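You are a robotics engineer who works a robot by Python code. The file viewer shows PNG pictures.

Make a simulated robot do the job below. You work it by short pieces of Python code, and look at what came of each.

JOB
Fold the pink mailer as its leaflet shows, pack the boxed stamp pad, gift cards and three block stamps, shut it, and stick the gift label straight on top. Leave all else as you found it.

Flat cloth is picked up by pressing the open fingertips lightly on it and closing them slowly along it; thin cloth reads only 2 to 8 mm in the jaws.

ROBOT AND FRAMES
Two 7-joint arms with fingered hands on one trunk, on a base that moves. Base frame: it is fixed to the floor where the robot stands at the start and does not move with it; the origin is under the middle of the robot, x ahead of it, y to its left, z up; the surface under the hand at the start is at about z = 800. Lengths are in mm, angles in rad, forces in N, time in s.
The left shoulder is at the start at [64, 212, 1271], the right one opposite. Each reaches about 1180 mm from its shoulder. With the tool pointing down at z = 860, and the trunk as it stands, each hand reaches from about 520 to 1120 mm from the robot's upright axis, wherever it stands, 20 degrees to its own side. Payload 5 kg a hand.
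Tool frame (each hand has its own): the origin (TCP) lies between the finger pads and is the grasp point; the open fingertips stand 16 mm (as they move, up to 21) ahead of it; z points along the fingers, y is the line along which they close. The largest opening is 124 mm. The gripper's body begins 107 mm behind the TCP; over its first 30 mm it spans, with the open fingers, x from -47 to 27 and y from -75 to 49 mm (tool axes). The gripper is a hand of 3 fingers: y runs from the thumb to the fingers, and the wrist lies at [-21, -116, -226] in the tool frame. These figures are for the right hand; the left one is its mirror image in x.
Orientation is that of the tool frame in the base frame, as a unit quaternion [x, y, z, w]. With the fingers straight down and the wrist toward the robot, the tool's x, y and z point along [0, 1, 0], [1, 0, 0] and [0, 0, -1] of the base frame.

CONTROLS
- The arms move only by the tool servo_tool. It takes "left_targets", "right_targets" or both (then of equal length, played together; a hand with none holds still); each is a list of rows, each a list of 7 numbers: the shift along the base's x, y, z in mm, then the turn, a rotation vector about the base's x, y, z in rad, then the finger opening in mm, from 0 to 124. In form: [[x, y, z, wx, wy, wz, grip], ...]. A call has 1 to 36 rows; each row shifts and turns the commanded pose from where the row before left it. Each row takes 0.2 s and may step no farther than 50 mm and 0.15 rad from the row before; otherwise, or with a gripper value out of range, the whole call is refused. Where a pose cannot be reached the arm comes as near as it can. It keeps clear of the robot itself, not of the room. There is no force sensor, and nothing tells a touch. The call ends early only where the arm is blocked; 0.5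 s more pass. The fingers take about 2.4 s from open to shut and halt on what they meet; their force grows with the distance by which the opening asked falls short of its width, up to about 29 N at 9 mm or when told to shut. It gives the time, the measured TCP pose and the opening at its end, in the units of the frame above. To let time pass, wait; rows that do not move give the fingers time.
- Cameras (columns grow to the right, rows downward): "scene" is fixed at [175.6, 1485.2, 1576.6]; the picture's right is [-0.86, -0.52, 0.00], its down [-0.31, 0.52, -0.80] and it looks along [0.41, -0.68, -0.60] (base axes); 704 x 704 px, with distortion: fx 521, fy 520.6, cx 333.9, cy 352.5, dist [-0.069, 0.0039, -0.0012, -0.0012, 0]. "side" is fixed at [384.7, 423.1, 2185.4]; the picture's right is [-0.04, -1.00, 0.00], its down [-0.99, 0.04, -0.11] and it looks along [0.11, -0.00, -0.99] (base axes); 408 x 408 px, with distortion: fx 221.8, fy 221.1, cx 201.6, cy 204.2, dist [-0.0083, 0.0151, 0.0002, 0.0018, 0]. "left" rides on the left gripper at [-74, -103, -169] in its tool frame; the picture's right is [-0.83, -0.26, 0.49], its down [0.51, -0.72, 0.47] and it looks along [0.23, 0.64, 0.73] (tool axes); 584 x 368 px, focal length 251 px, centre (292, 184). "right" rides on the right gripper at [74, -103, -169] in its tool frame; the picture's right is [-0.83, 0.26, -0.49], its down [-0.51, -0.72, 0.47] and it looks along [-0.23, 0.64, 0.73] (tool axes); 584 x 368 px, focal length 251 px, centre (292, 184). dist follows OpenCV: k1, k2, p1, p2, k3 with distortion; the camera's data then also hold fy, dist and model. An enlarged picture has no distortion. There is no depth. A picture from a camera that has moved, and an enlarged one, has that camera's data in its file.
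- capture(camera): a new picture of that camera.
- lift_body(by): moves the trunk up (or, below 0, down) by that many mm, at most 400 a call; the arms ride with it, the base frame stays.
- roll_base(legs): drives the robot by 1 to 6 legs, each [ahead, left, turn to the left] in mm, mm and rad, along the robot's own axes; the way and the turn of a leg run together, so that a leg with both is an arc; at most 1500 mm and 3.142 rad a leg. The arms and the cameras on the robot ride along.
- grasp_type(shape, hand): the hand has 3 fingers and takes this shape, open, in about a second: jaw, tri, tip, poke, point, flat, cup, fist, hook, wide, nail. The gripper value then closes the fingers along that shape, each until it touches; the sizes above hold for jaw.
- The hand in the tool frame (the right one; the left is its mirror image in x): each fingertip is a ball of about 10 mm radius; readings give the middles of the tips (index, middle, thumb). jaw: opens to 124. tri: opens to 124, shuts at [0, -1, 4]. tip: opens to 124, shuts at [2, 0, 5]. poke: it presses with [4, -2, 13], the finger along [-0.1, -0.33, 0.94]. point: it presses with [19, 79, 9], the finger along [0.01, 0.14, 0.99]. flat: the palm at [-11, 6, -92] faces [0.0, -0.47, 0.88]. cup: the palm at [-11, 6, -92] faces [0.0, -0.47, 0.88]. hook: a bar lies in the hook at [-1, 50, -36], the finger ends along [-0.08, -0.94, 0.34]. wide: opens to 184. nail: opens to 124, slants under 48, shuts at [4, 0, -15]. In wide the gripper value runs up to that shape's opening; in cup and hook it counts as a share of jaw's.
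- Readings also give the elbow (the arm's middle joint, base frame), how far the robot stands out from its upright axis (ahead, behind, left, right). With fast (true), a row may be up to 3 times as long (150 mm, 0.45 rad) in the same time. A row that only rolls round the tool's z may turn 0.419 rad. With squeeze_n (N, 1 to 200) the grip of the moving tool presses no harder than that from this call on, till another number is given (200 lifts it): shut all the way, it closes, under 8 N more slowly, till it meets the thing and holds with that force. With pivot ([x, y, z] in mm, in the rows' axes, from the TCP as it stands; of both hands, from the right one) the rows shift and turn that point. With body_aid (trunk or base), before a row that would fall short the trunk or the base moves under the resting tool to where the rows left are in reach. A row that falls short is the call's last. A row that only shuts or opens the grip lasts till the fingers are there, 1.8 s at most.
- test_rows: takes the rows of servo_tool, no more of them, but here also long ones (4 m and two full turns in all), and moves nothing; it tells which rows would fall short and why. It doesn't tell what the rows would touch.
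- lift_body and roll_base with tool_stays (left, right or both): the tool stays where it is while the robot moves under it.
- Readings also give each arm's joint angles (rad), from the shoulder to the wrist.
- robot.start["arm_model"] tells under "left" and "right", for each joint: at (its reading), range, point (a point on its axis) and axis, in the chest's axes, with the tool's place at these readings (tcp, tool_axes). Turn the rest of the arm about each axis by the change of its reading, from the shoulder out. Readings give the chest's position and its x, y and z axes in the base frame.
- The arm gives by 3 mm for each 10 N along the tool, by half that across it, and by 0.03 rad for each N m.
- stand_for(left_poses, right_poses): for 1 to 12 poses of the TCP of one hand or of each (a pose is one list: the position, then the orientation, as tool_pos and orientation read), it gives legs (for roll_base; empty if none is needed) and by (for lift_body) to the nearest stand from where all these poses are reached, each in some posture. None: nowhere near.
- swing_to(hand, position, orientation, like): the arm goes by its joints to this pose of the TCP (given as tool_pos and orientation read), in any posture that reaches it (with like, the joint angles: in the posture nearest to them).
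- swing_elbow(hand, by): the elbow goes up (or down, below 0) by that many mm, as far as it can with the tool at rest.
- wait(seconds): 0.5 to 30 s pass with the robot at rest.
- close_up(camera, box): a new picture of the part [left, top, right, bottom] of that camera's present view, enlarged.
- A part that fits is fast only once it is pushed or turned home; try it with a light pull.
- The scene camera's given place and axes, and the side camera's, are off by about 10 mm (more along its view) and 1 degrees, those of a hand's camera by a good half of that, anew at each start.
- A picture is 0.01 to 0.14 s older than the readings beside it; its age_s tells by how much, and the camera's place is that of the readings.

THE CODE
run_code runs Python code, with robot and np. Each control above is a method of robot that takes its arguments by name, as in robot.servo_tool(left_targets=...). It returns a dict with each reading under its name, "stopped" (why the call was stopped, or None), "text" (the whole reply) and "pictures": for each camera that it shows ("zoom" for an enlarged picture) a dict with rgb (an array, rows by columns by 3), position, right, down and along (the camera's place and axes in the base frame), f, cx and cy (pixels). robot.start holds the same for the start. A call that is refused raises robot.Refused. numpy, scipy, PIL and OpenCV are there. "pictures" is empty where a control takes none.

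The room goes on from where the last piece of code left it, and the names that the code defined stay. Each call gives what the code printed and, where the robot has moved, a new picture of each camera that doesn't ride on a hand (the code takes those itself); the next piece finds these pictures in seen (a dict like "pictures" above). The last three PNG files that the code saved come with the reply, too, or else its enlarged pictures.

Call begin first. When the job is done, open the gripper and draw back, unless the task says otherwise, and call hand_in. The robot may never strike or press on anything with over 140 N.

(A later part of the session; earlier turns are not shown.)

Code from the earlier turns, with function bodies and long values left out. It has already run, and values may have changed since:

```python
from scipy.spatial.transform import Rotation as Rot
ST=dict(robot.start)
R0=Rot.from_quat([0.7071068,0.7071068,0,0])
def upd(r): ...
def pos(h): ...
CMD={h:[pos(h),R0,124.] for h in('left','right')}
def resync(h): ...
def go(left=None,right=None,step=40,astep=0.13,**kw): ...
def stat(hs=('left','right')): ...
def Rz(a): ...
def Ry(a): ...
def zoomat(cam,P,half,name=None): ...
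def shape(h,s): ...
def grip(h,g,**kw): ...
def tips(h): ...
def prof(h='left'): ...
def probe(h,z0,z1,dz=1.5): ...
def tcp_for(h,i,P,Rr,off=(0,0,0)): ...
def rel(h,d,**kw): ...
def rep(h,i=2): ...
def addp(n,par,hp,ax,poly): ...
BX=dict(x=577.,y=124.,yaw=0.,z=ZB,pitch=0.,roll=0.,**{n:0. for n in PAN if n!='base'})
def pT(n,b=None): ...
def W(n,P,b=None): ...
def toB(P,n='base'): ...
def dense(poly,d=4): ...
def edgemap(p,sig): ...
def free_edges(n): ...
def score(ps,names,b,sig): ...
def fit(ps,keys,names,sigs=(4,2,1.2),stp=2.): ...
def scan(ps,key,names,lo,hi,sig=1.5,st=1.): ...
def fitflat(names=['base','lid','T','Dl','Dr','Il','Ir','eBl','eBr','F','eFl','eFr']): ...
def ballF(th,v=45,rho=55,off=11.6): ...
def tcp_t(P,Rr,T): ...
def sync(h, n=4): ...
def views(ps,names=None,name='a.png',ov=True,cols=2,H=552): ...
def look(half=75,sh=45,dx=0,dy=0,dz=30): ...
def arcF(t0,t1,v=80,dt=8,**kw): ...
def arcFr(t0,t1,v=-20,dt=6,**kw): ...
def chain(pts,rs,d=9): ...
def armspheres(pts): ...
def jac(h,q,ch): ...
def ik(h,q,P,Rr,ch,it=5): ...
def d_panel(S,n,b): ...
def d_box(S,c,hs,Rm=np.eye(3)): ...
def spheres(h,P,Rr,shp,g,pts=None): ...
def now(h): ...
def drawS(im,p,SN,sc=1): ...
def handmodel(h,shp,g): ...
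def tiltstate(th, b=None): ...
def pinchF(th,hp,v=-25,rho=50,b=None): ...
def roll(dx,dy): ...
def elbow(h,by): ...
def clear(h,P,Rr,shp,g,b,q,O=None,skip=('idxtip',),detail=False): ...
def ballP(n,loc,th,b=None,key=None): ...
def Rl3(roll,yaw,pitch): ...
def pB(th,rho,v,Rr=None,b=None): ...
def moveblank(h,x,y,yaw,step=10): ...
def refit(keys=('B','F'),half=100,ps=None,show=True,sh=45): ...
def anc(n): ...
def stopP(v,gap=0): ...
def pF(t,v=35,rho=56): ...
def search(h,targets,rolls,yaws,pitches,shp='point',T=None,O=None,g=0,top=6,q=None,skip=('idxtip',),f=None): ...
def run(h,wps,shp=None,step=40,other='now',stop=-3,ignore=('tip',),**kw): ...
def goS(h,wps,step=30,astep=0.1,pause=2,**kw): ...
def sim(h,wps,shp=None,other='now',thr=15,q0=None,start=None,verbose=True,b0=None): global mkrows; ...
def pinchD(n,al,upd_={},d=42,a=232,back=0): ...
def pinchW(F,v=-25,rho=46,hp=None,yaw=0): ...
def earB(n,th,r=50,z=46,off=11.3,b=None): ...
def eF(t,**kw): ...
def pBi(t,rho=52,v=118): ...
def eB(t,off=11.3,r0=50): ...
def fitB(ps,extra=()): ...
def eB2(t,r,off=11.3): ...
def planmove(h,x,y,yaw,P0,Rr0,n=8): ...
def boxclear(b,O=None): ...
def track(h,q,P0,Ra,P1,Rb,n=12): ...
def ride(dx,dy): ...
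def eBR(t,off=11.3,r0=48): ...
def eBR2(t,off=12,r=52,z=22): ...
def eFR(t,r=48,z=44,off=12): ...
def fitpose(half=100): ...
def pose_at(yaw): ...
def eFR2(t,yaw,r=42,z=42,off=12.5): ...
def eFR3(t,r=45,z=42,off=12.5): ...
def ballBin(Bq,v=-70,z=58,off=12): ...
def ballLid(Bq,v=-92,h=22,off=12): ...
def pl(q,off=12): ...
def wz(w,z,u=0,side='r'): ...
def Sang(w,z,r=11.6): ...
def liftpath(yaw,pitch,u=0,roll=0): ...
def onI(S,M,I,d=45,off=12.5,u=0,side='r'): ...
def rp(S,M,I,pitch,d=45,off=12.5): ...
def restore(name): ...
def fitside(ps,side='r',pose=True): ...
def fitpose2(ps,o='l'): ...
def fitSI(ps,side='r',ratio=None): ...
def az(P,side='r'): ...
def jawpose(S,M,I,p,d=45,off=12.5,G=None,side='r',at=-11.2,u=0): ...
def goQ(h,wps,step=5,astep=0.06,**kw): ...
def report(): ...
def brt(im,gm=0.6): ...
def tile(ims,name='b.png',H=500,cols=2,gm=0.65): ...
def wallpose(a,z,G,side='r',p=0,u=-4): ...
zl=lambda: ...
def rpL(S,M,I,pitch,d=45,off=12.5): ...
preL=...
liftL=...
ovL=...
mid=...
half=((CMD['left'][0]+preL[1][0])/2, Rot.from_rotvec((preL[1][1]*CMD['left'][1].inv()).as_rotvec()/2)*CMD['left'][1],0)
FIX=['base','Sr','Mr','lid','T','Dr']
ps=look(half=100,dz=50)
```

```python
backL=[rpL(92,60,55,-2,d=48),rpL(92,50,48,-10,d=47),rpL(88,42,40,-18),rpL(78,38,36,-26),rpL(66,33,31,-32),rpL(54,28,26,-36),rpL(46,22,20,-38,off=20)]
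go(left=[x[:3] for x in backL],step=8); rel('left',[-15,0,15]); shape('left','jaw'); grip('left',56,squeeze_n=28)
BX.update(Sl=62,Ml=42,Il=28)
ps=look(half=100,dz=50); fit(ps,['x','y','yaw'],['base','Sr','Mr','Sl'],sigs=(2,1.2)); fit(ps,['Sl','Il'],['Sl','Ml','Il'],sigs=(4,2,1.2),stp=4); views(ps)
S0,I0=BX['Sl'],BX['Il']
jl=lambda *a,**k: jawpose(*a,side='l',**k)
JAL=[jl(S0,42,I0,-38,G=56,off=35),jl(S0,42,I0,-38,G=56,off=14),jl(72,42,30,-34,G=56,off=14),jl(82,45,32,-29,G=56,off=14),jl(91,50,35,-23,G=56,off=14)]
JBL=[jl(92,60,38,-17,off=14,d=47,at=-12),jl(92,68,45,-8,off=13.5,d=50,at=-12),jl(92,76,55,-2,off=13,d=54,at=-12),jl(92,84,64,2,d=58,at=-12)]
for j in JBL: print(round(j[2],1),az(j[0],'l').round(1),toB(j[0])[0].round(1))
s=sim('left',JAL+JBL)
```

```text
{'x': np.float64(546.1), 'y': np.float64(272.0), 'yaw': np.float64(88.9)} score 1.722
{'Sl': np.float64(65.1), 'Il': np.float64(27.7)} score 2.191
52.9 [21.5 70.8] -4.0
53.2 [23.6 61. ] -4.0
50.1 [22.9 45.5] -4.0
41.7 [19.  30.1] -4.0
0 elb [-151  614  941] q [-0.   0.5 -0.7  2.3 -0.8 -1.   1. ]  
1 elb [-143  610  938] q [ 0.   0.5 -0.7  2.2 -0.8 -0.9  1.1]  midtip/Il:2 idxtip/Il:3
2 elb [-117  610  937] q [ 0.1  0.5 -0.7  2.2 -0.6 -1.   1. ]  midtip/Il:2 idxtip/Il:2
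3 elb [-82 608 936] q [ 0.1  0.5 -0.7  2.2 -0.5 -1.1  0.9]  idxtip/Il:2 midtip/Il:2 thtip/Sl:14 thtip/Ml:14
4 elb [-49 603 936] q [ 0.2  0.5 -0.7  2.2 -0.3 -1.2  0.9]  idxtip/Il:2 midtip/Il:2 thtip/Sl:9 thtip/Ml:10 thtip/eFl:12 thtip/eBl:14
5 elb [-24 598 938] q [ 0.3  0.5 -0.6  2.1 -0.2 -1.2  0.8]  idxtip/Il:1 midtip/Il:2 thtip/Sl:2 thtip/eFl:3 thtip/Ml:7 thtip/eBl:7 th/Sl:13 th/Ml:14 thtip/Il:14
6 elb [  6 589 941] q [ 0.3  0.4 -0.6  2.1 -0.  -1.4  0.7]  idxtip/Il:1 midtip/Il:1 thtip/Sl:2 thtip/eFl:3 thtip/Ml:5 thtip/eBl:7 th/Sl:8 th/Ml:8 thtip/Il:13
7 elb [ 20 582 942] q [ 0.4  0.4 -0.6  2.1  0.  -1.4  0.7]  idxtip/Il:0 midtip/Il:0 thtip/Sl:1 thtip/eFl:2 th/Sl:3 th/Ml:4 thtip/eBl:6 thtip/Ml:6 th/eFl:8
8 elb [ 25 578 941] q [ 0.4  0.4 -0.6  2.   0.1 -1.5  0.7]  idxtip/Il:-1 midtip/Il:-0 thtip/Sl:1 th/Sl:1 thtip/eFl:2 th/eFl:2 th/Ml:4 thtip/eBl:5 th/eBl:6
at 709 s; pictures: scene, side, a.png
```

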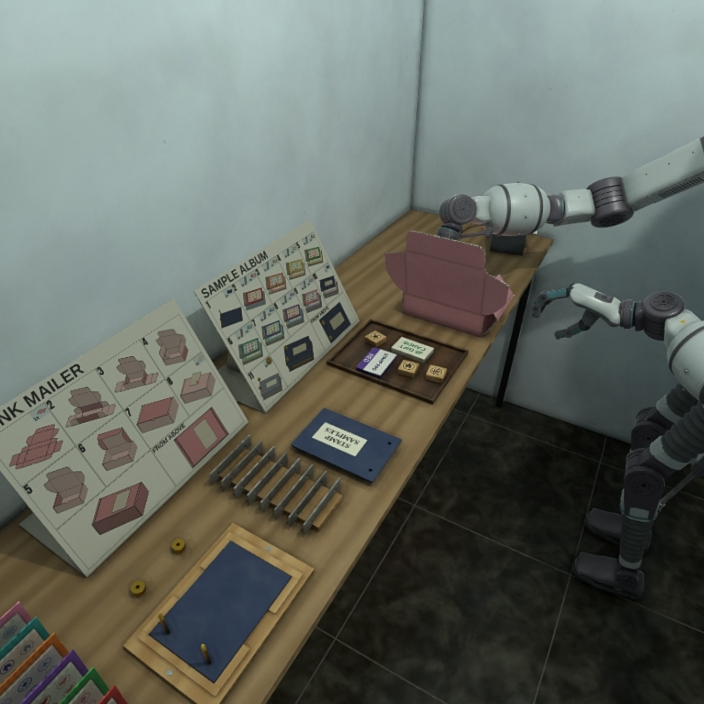

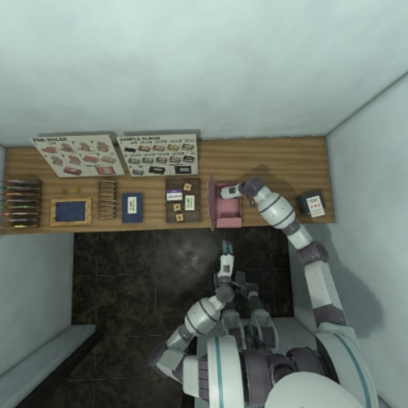

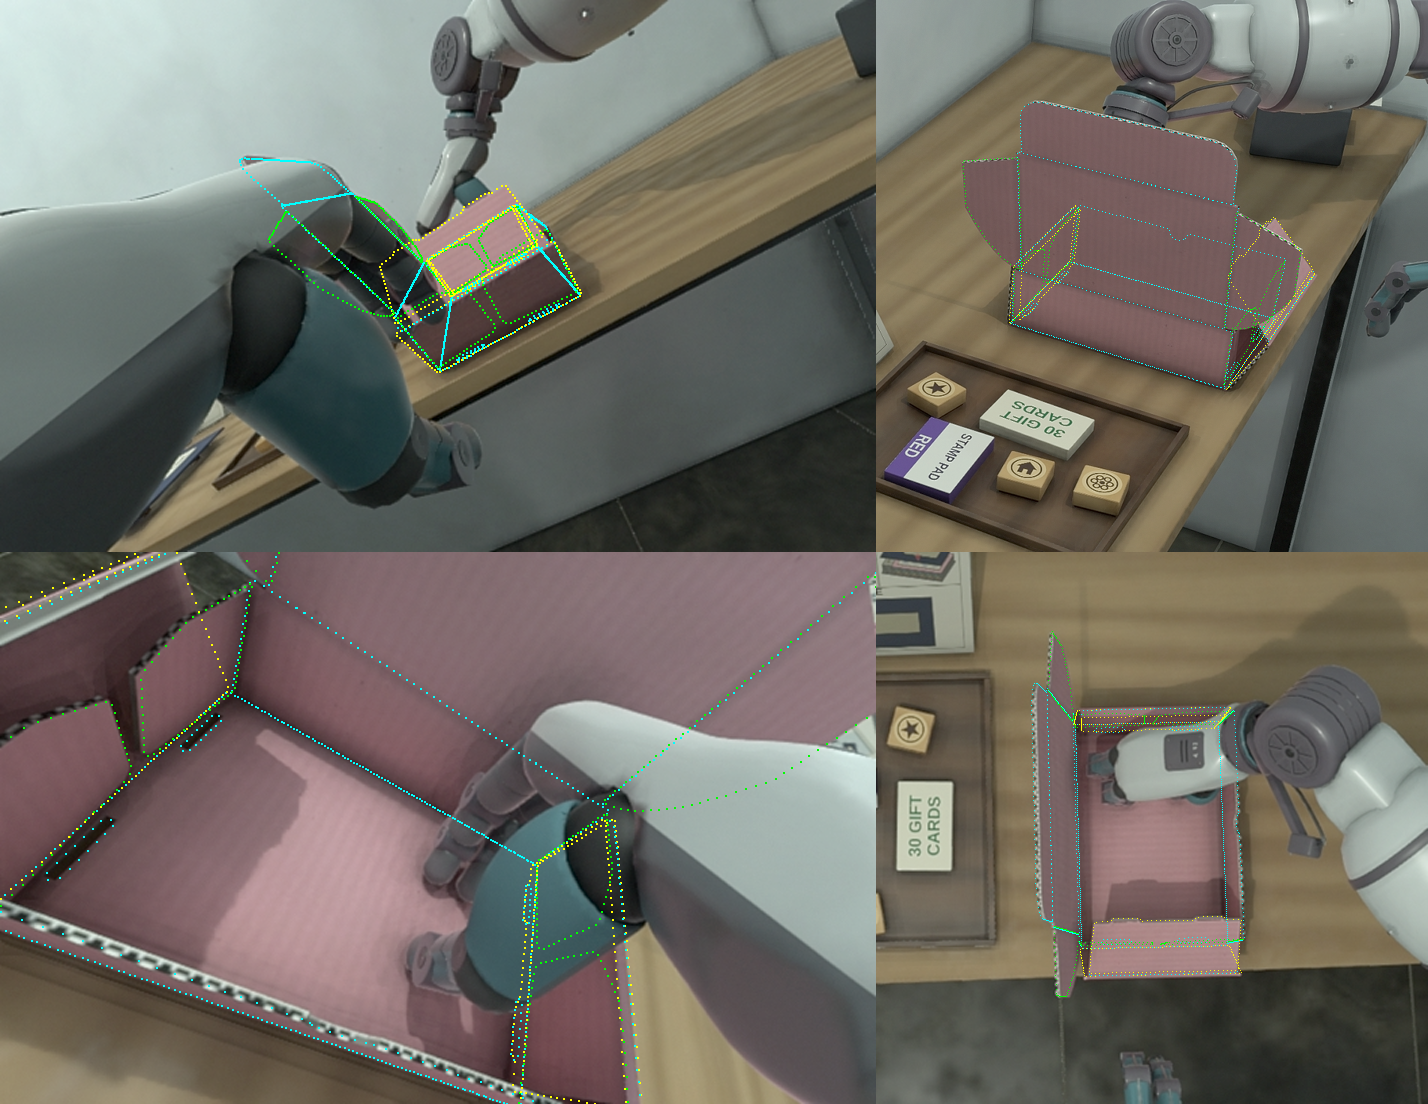

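```python
JBL[2]=jl(92,76,55,-2,off=13,d=52,at=-12); JBL[3]=jl(92,84,64,2,d=56,at=-12)
def reportL():
    print(pos('left').round(1),'err',(pos('left')-CMD['left'][0]).round(1),'gap',ST['left_finger_gap'],[az(t,'l').round(1) for t in tips('left')])
goS('left',[JAL[0][:3]],step=15); goQ('left',JAL[1:]+JBL,step=5); reportL(); print(CMD['left'][2],az(CMD['left'][0],'l'))
BX.update(Sl=92,Ml=84,Il=64)
ps=look(half=100,dz=50); scan(ps,'Il',['Il'],45,80); views(ps)
zr=lambda u=-38,h=55: zoomat('right',W('base',[u,107,3]),h)
tile([zr(-20,80),zoomat('left',W('base',[-66,108,55]),50)])
```

```text
[447.9 269.9 837. ] err [-1.6  0.1  2.8] gap 40.3 [array([41.9, 29.2]), array([44.9, 29.8]), array([-12. ,  32.9])]
39.39976626510666 [18.49715459 31.79108578]
Il 61.0 [(61.0, 1.49), (68.0, 1.46), (77.0, 1.39)]
at 718 s; pictures: scene, side, a.png, b.png
```

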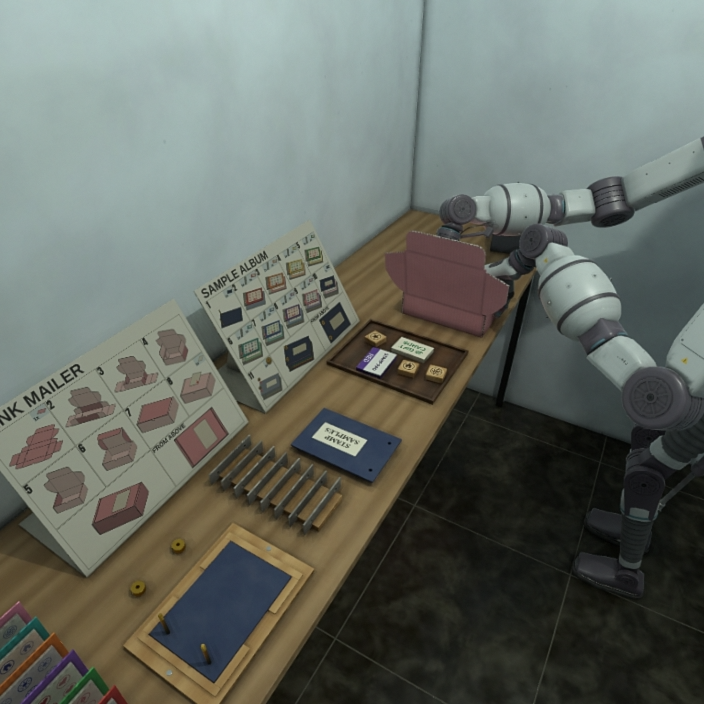

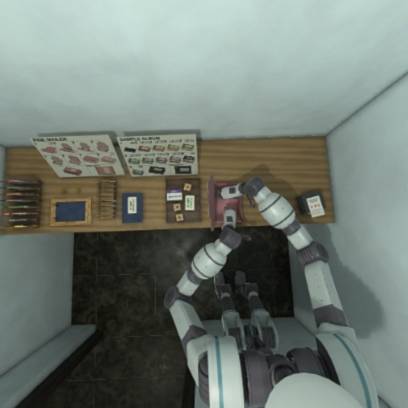

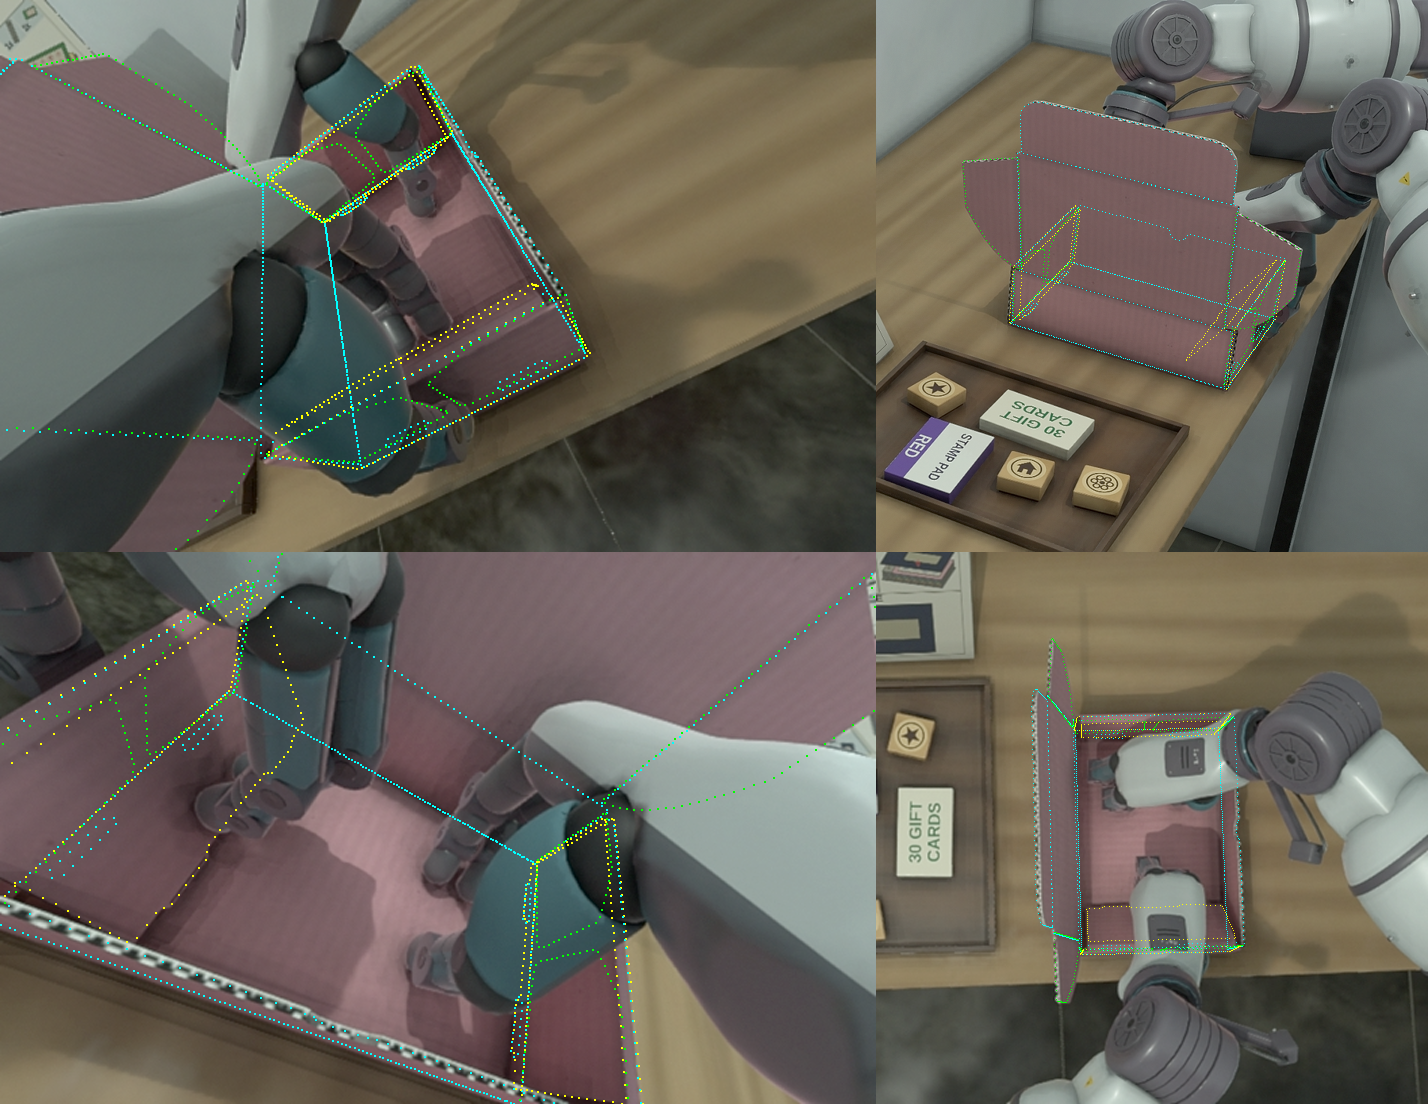

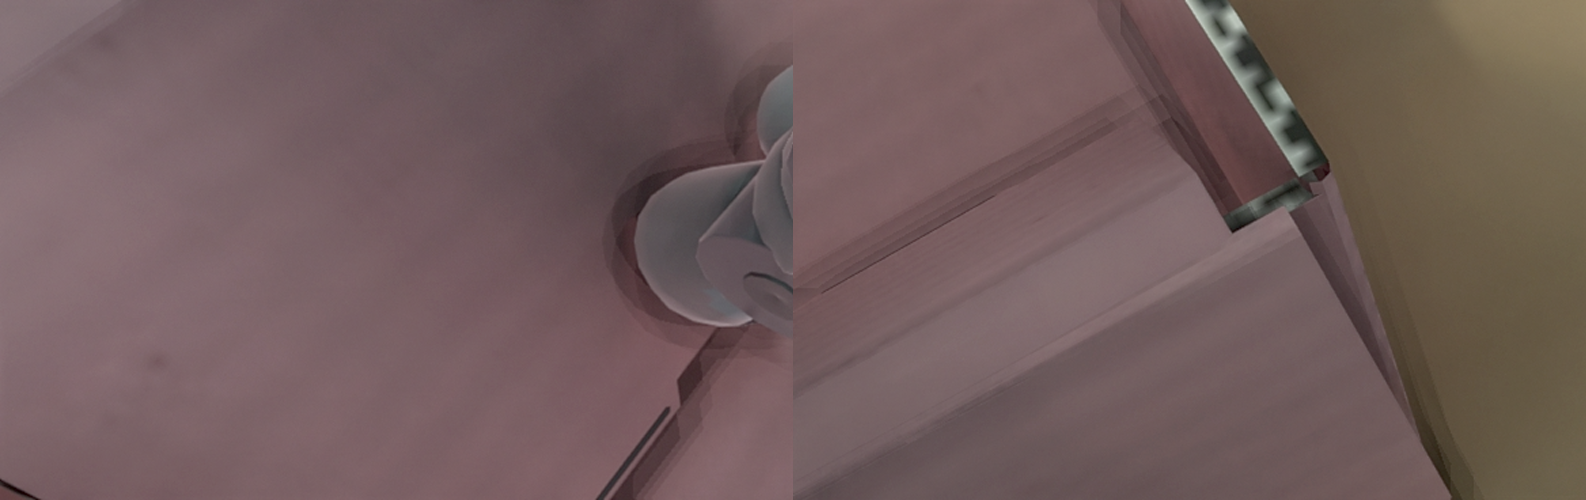

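```python
wl_=lambda a,z,G,p=0: wallpose(a,z,G,side='l',p=p,u=-4)
go(left=[wl_(19,31,45,2)],step=50); go(left=[wl_(19,25,45,3)],step=50); grip('left',45); reportL()
goQ('left',[wl_(12.5,24,30,2),wl_(8,24,20,0)],step=2); grip('left',CMD['left'][2]); reportL(); ims=[zr()]
goQ('left',[wl_(4.5,25,10,-4)],step=1.5,astep=0.03); grip('left',CMD['left'][2]); reportL(); ims.append(zr())
grip('left',0); reportL(); ims.append(zr()); ims.append(zoomat('left',W('base',[-66,108,55]),50)); tile(ims)
```

```text
[450.4 268.8 827.6] err [ 0.4 -1.   0.2] gap 44.5 [array([48. , 19.8]), array([49.4, 18.8]), array([-11.6,  24.4])]
[440.3 269.1 827.7] err [ 1.3 -0.9  1.3] gap 23.8 [array([29.9, 20.9]), array([30.2, 21.3]), array([-11.4,  22.8])]
[436.  268.2 827.5] err [ 0.5 -1.8  0.1] gap 12.9 [array([17.8, 22.2]), array([18.2, 23.3]), array([-8.4, 22. ])]
[435.8 268.1 827.1] err [ 0.3 -1.9 -0.3] gap 12.4 [array([16.6, 22.4]), array([17.5, 22.1]), array([-7. , 21.8])]
at 725 s; pictures: scene, side, b.png
```

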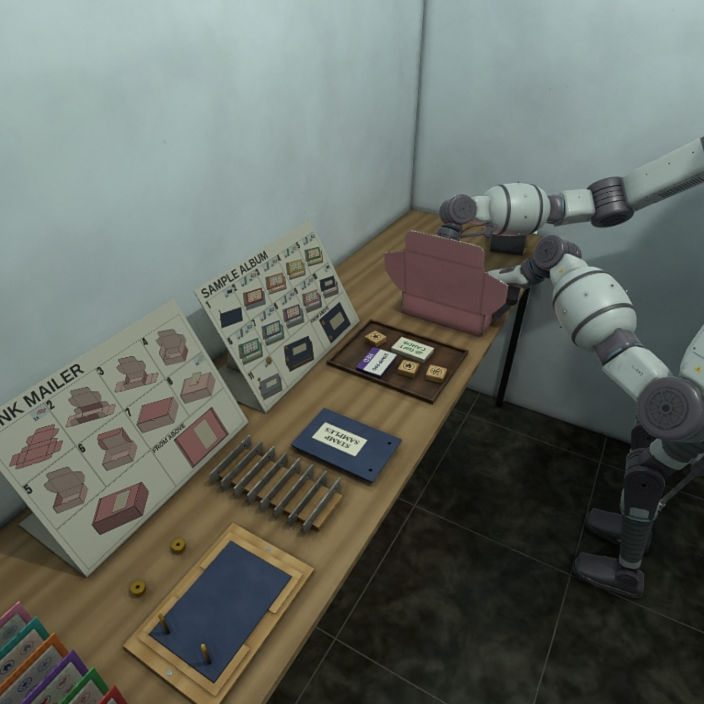

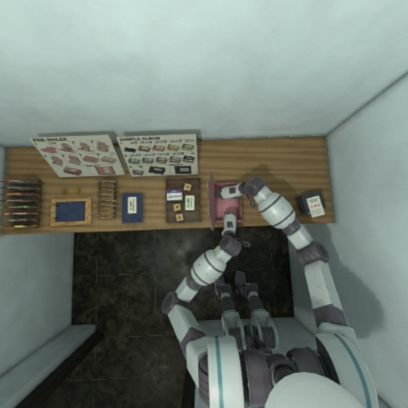

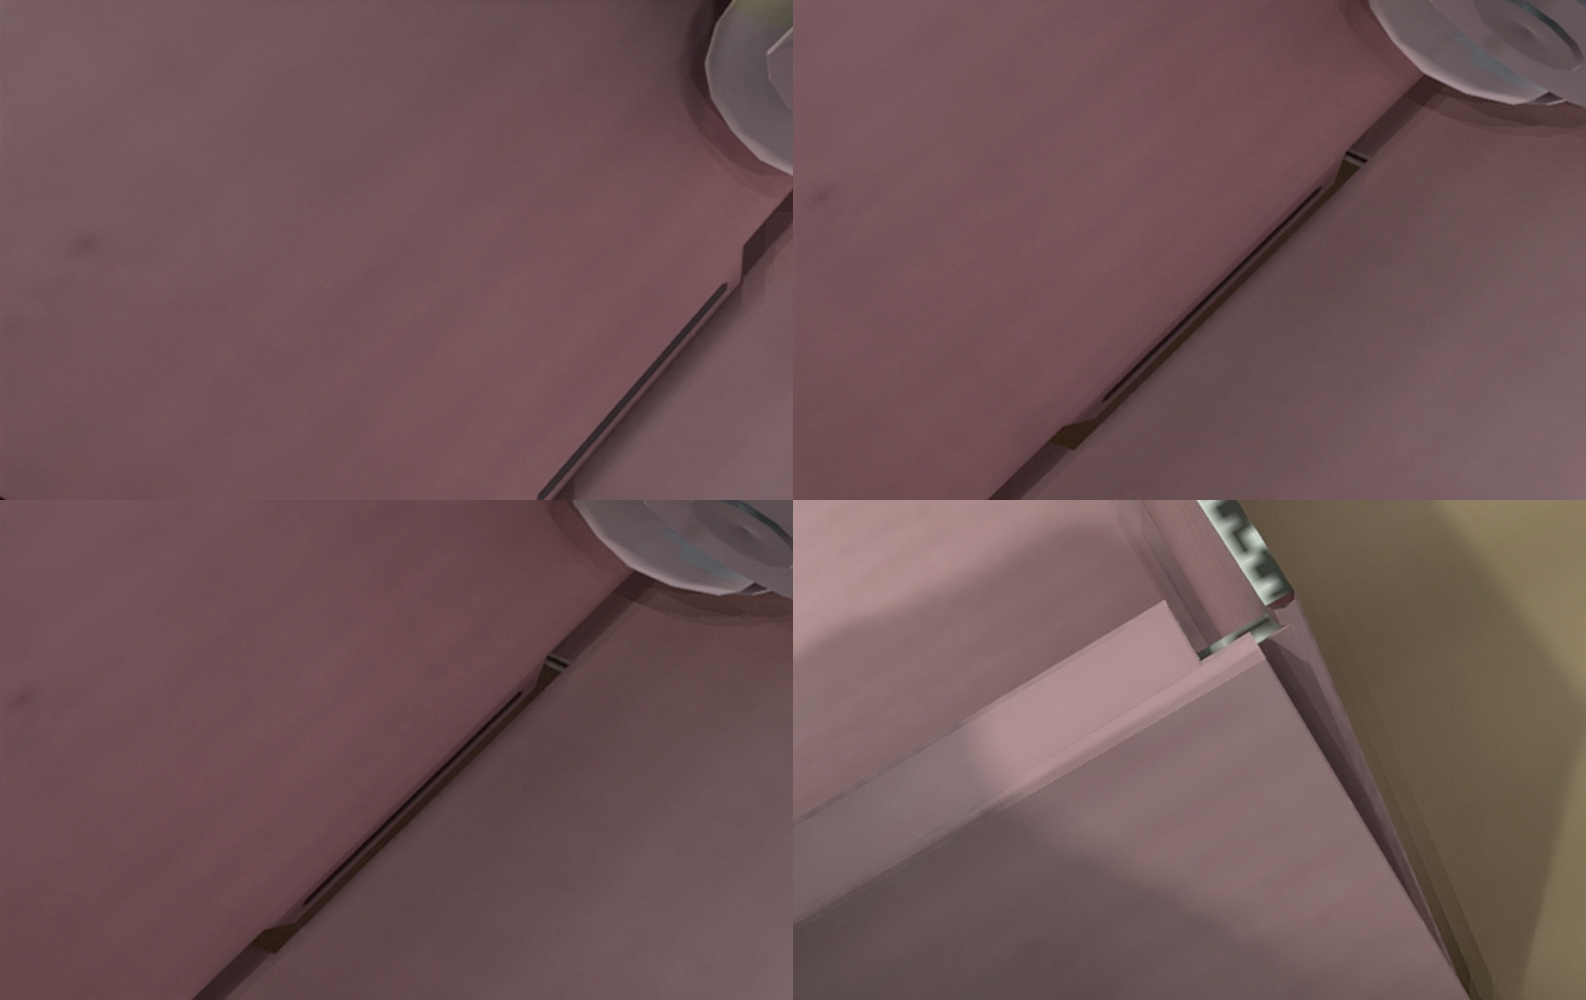

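```python
go(left=[(CMD['left'][0]+[0,0,-2],Rl3(0,-90,0),0)],step=1,astep=0.03); reportL()
grip('left',16); grip('left',24); grip('left',34); grip('left',50); reportL()
BX.update(Sl=90,Ml=90,Il=90,eFl=90,eBl=90)
c=CMD['left'][0].copy(); goS('left',[(np.r_[c[:2],910],CMD['left'][1],50)],step=20)
tile([zr(),zr(38,40),zoomat('side',W('base',[0,107,40]),14),zoomat('scene',W('base',[0,107,40]),45)])
FIX=['base','Sr','Mr','Sl','Ml']
ps=look(half=100,dz=50); fit(ps,['x','y','yaw'],FIX,sigs=(2,1.2)); scan(ps,'F',['F'],75,100); fit(ps,['B','lid'],['lid','T','Dl','Dr']); views(ps)
```

```text
[436.5 268.4 827.1] err [ 1.  -1.6  1.7] gap 11.2 [array([16. , 20.9]), array([18. , 21.2]), array([-6.4, 21.9])]
[435.4 269.5 825.7] err [-0.1 -0.5  0.3] gap 48.9 [array([38.9, 18.9]), array([39. , 18.2]), array([-32. ,  19.1])]
{'x': np.float64(545.7), 'y': np.float64(272.3), 'yaw': np.float64(88.6)} score 1.723
F 85.0 [(85.0, 2.15), (93.0, 1.25), (98.0, 1.09)]
{'B': np.float64(86.1), 'lid': np.float64(-7.8)} score 1.416
at 732 s; pictures: scene, side, b.png, a.png
```

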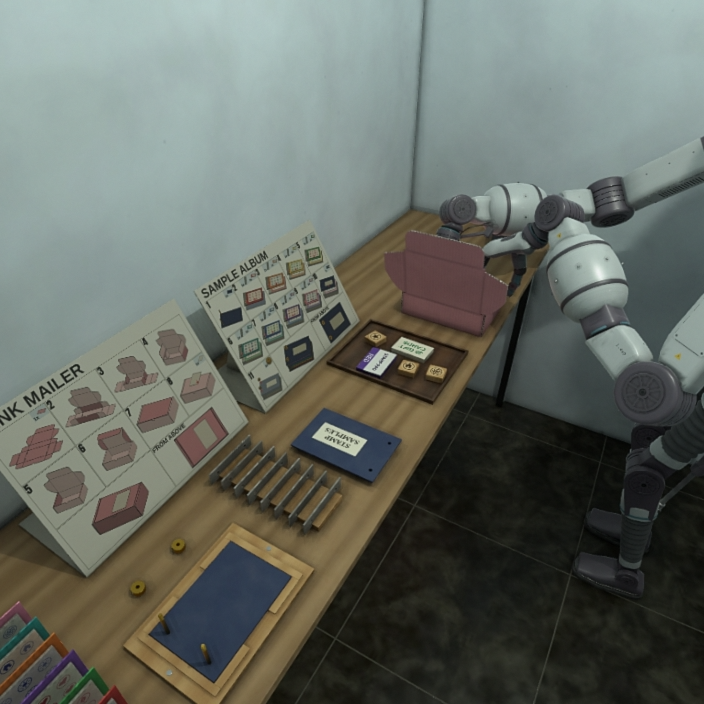

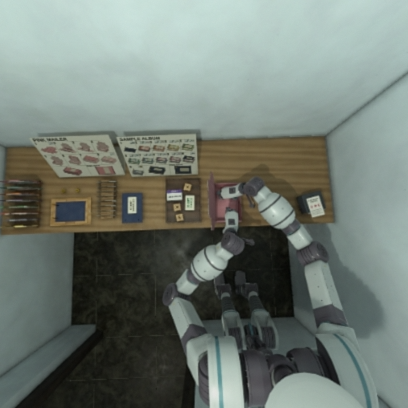

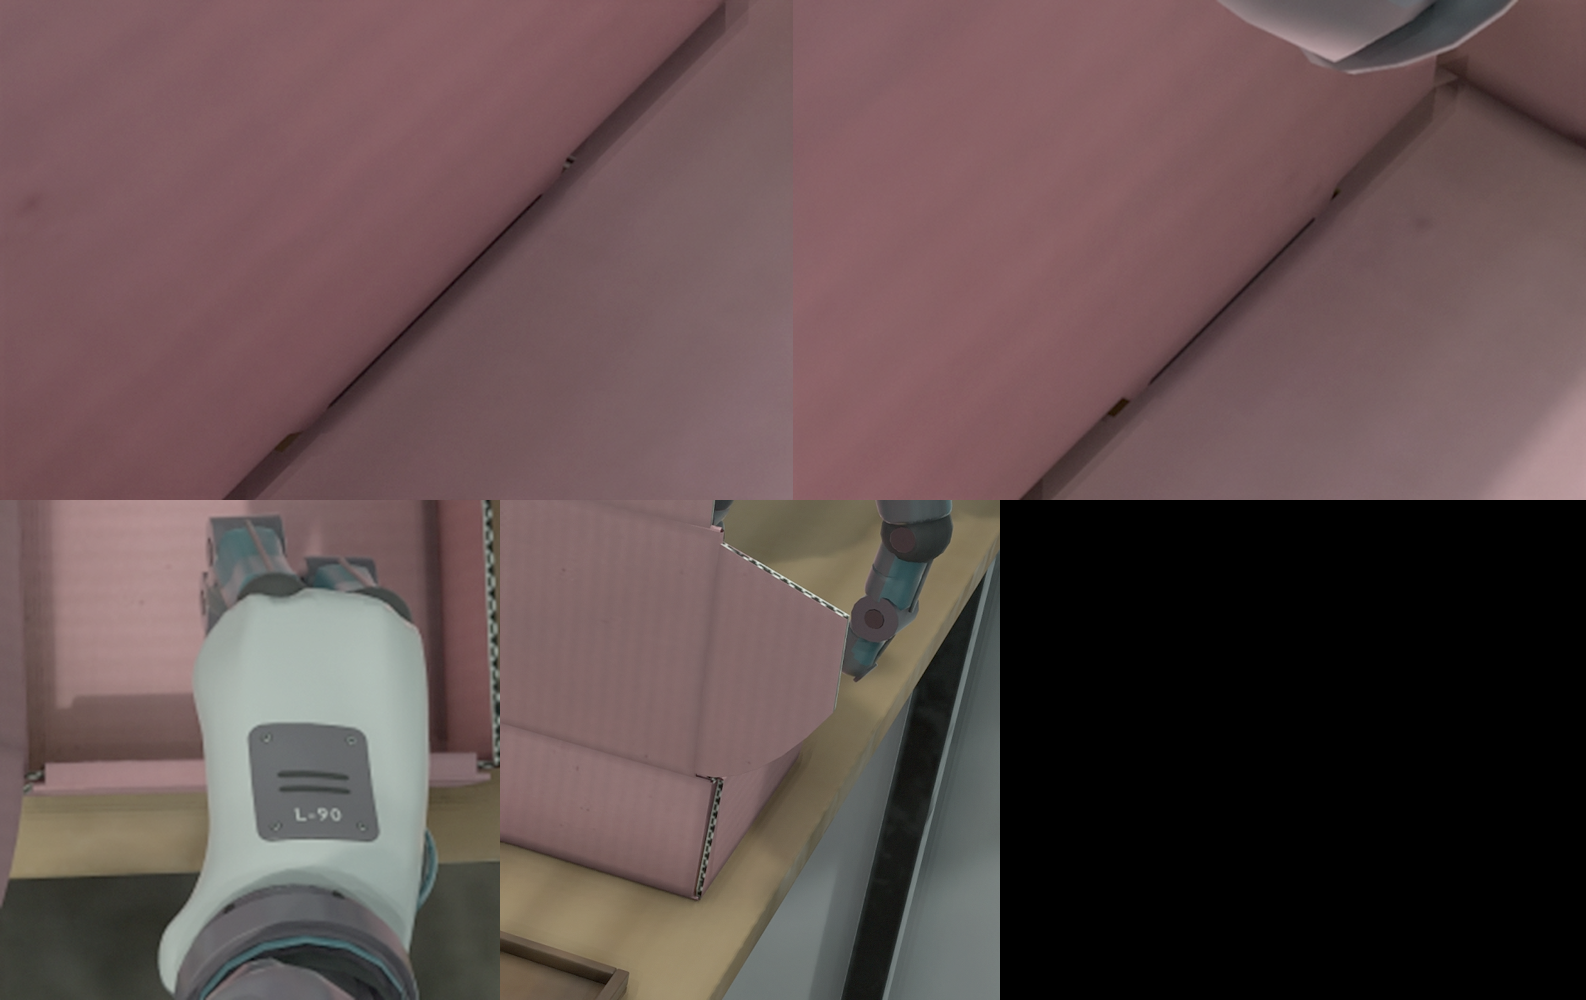

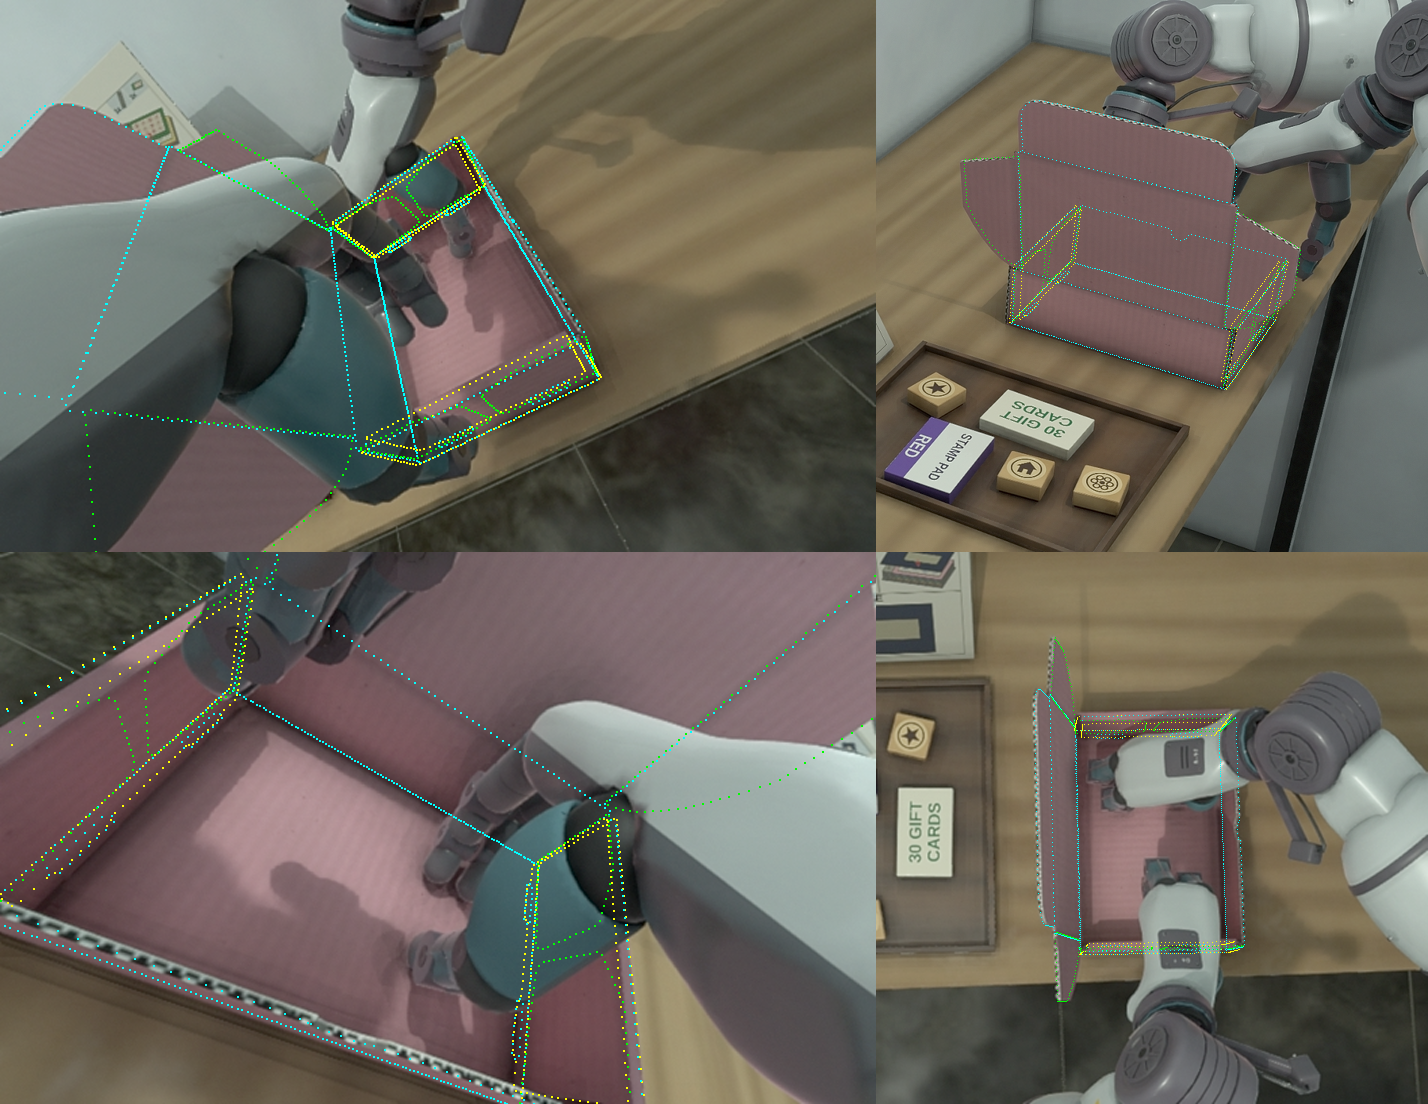

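```python
c=CMD['right'][0].copy()
goS('right',[(np.r_[c[:2],915],CMD['right'][1],30),((c[0]-5,c[1]-80,925),CMD['right'][1],30)],step=20)
def rollstay(dx,dy):
    gl,gr=CMD['left'][2],CMD['right'][2]
    r=upd(robot.roll_base(legs=[[dx,dy,0]],tool_stays='both'))
    if r.get('stopped'): print(r['text'][:300])
    resync('left');resync('right'); CMD['left'][2]=gl;CMD['right'][2]=gr; sync('left');sync('right'); print(ST['robot x, y, heading'],ST['left_elbow'],ST['right_elbow'])
rollstay(0,90); stat()
ps=look(half=100,dz=50); fit(ps,['x','y','yaw'],FIX,sigs=(3,2,1.2)); views(ps)
wr=[((480,120,940),Rz(45)*Ry(-5)*R0,30),((380,40,940),Rz(5)*Ry(-8)*R0,30),((320,-20,925),Rz(-8)*Ry(-10)*R0,30)]
s=sim('right',wr)
```

```text
[-119.4, 284.6, 0.003] [70.6, 595.1, 934.6] [221.7, -152.3, 1092.3]
left t 741.0 pos [437.2 267.6 911.5] err [0.  0.  0.2] aerr [ 0. -0.  0.] gap 48.9 q [0.489, 0.272, -0.724, 2.089, -0.005, -1.67, 0.75]
right t 741.0 pos [584.2 187.7 925.1] err [0.  0.  0.3] aerr [0. 0. 0.] gap 30.3 q [0.962, 0.529, -0.791, 1.454, 1.388, -1.354, -0.92]
{'x': np.float64(546.4), 'y': np.float64(273.4), 'yaw': np.float64(89.1)} score 1.993
0 elb [  63 -267 1072] q [ 0.6  0.8 -0.6  2.   1.  -1.1 -0. ]  
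1 elb [ -80 -290 1054] q [ 0.1  0.9 -0.3  2.4  0.3 -1.2  0.7]  arm/rwall:29
2 elb [-172 -303 1076] q [-0.2  0.9 -0.2  2.5  0.1 -1.2  1. ]  arm/rwall:19
at 741 s; pictures: scene, side, a.png
```

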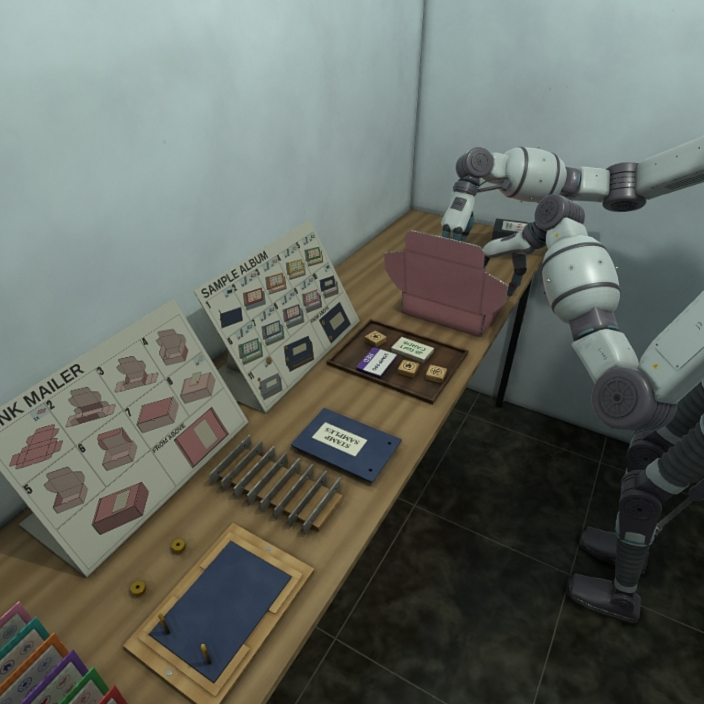

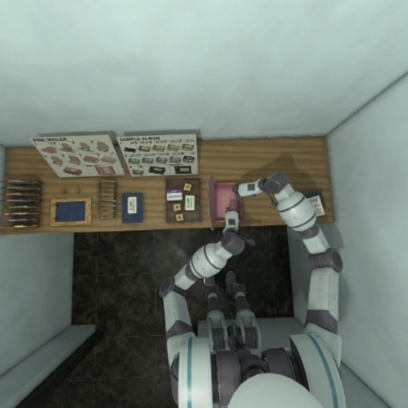

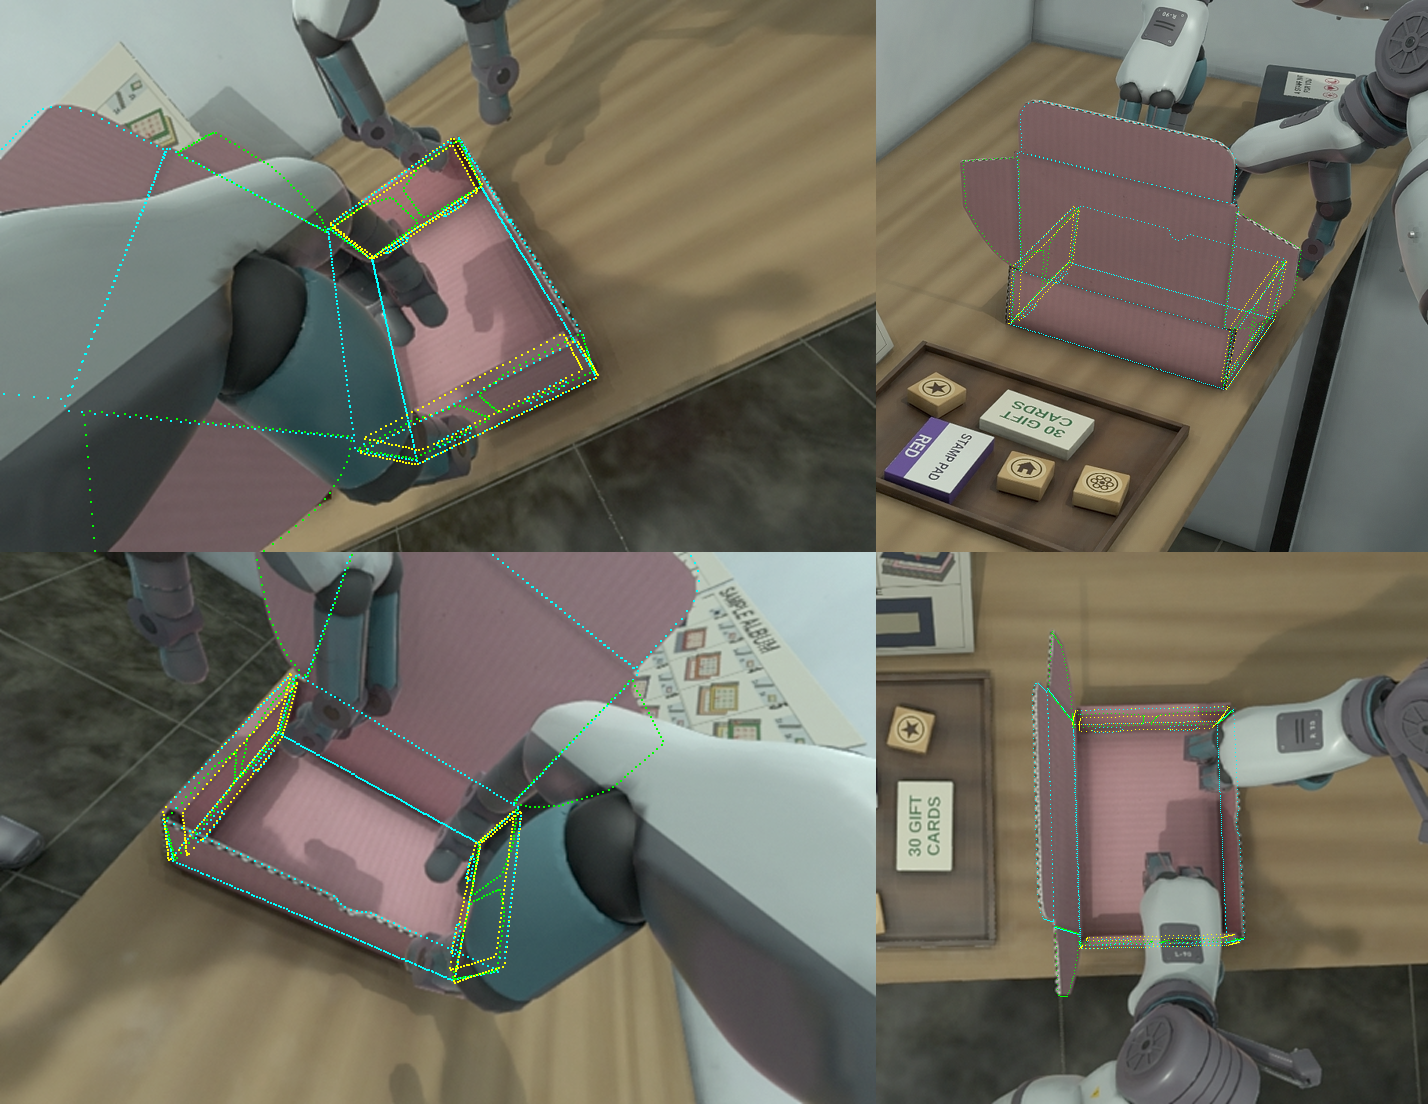

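```python
goS('right',[((500,130,940),Rz(50)*Ry(-5)*R0,30)],step=30); print(ST['right_elbow'],ST['right_joint angles'])
elbow('right',-70)
wr=[((380,40,940),Rz(5)*Ry(-8)*R0,30),((340,-30,935),Rz(-3)*Ry(-10)*R0,30)]
s=sim('right',wr)
Pw,Rw,_=wallpose(4,45,0,side='l',u=-4)
wl=[(Pw+[0,0,60],Rw,44),(Pw,Rw,44)]
m=planmove('left',565,200,3,Pw,Rw,n=5)
s2=sim('left',wl+m,other=s['S']); print([boxclear({**BX,**x[3]},s['S']) for x in m])
```

```text
[84.7, -252.1, 1068.1] [0.642, 0.78, -0.623, 1.946, 1.04, -1.087, -0.162]
right elbow [62.4, -180.4, 998.8] [0.503, 0.581, -0.365, 1.946, 0.942, -1.292, -0.307]
0 elb [-122 -170  955] q [ 0.   0.5 -0.1  2.4  0.3 -1.4  0.4]  
1 elb [-202 -182  973] q [-0.2  0.5  0.1  2.4  0.3 -1.3  0.4]  
0 elb [ 70 602 935] q [ 0.5  0.3 -0.7  2.1 -0.  -1.7  0.8]  
1 elb [ 44 610 928] q [ 0.4  0.3 -0.7  2.  -0.  -1.5  0.8]  
2 elb [ 58 666 952] q [ 0.5  0.4 -0.7  2.   0.2 -1.4  0.6]  midtip/Il:-7 idxtip/Il:-7 thtip/Sl:-7 thtip/eFl:-3 idx/Il:-3 idxtip/eFl:-2 midtip/eBl:-2 th/Sl:-1 th/Ml:-0
3 elb [ 84 708 983] q [ 0.6  0.5 -0.8  2.   0.5 -1.2  0.3]  thtip/Sl:-8 idxtip/Il:-7 midtip/Il:-7 thtip/eFl:-4 idx/Il:-3 th/Sl:-2 midtip/eBl:-1 idxtip/eFl:-1 th/Ml:-1
4 elb [ 120  728 1015] q [ 0.7  0.6 -0.8  1.8  0.8 -1.1 -0.1]  thtip/Sl:-8 midtip/Il:-7 idxtip/Il:-7 thtip/eFl:-4 idx/Il:-3 th/Sl:-2 midtip/eBl:-2 idxtip/eFl:-2 th/Ml:-1
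5 elb [ 162  720 1040] q [ 0.8  0.5 -0.8  1.7  1.1 -1.1 -0.5]  thtip/Sl:-8 midtip/Il:-7 idxtip/Il:-7 thtip/eFl:-4 idx/Il:-3 th/Sl:-2 idxtip/eFl:-2 midtip/eBl:-2 th/Ml:-1
6 elb [ 210  685 1060] q [ 0.9  0.5 -0.9  1.4  1.3 -1.2 -0.9]  thtip/Sl:-8 midtip/Il:-7 idxtip/Il:-7 thtip/eFl:-4 idx/Il:-3 th/Sl:-2 idxtip/eFl:-2 midtip/eBl:-2 th/Ml:-1
[{'disp': 316, 'tray': 62, 'album': 159, 'other': 244}, {'disp': 278, 'tray': 56, 'album': 196, 'other': 247}, {'disp': 254, 'tray': 62, 'album': 200, 'other': 226}, {'disp': 246, 'tray': 79, 'album': 175, 'other': 194}, {'disp': 233, 'tray': 109, 'album': 160, 'other': 170}]
at 744 s; pictures: scene, side
```

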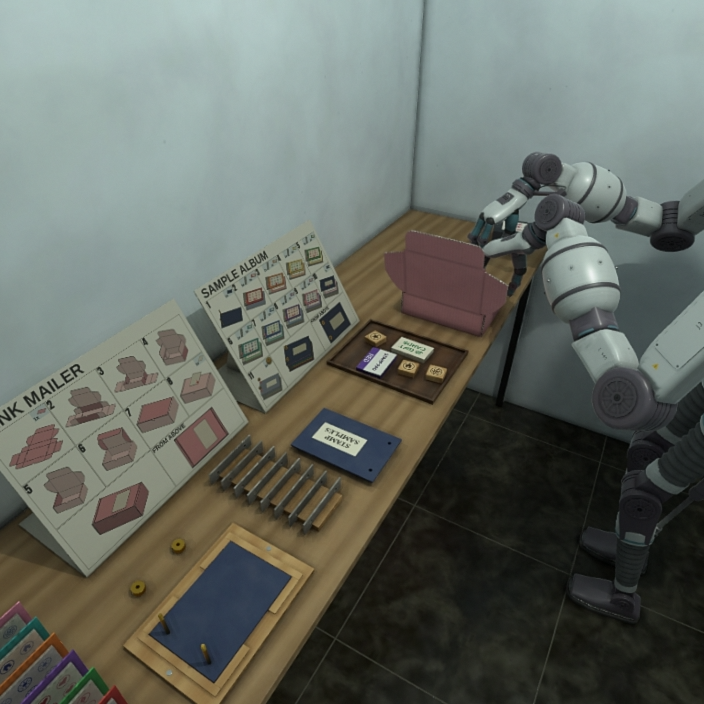

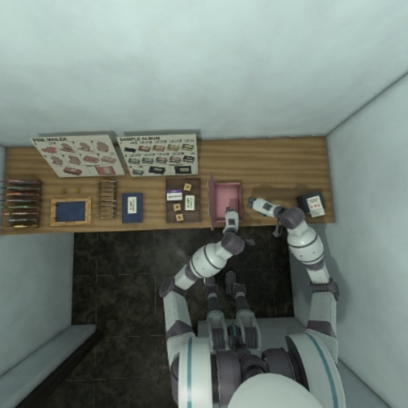

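```python
goS('right',wr,step=30)
goS('left',wl,step=20); grip('left',0,squeeze_n=8); print(ST['left_finger_gap'])
print(moveblank('left',565,200,3)); grip('left',44); rel('left',[0,0,65],step=20)
ps=look(half=100,dz=50); fit(ps,['x','y','yaw'],FIX); scan(ps,'F',['F'],75,100); fit(ps,['B','lid'],['lid','T','Dl','Dr']); views(ps)
```

```text
6.6
0 elb [ 208  683 1058] q [ 0.9  0.5 -0.9  1.4  1.3 -1.2 -0.9]  th/Il:-12 th/Sl:-12 thtip/Sl:-11 thtip/eFl:-11 thtip/Il:-11 th/Ml:-11 midtip/Il:-7 idxtip/Il:-7 thtip/eBl:-6
True
{'x': np.float64(567.3), 'y': np.float64(200.5), 'yaw': np.float64(4.6)} score 1.78
F 88.0 [(88.0, 2.48), (84.0, 2.4), (91.0, 1.77)]
{'B': np.float64(86.1), 'lid': np.float64(-7.8)} score 1.357
at 762 s; pictures: scene, side, a.png
```

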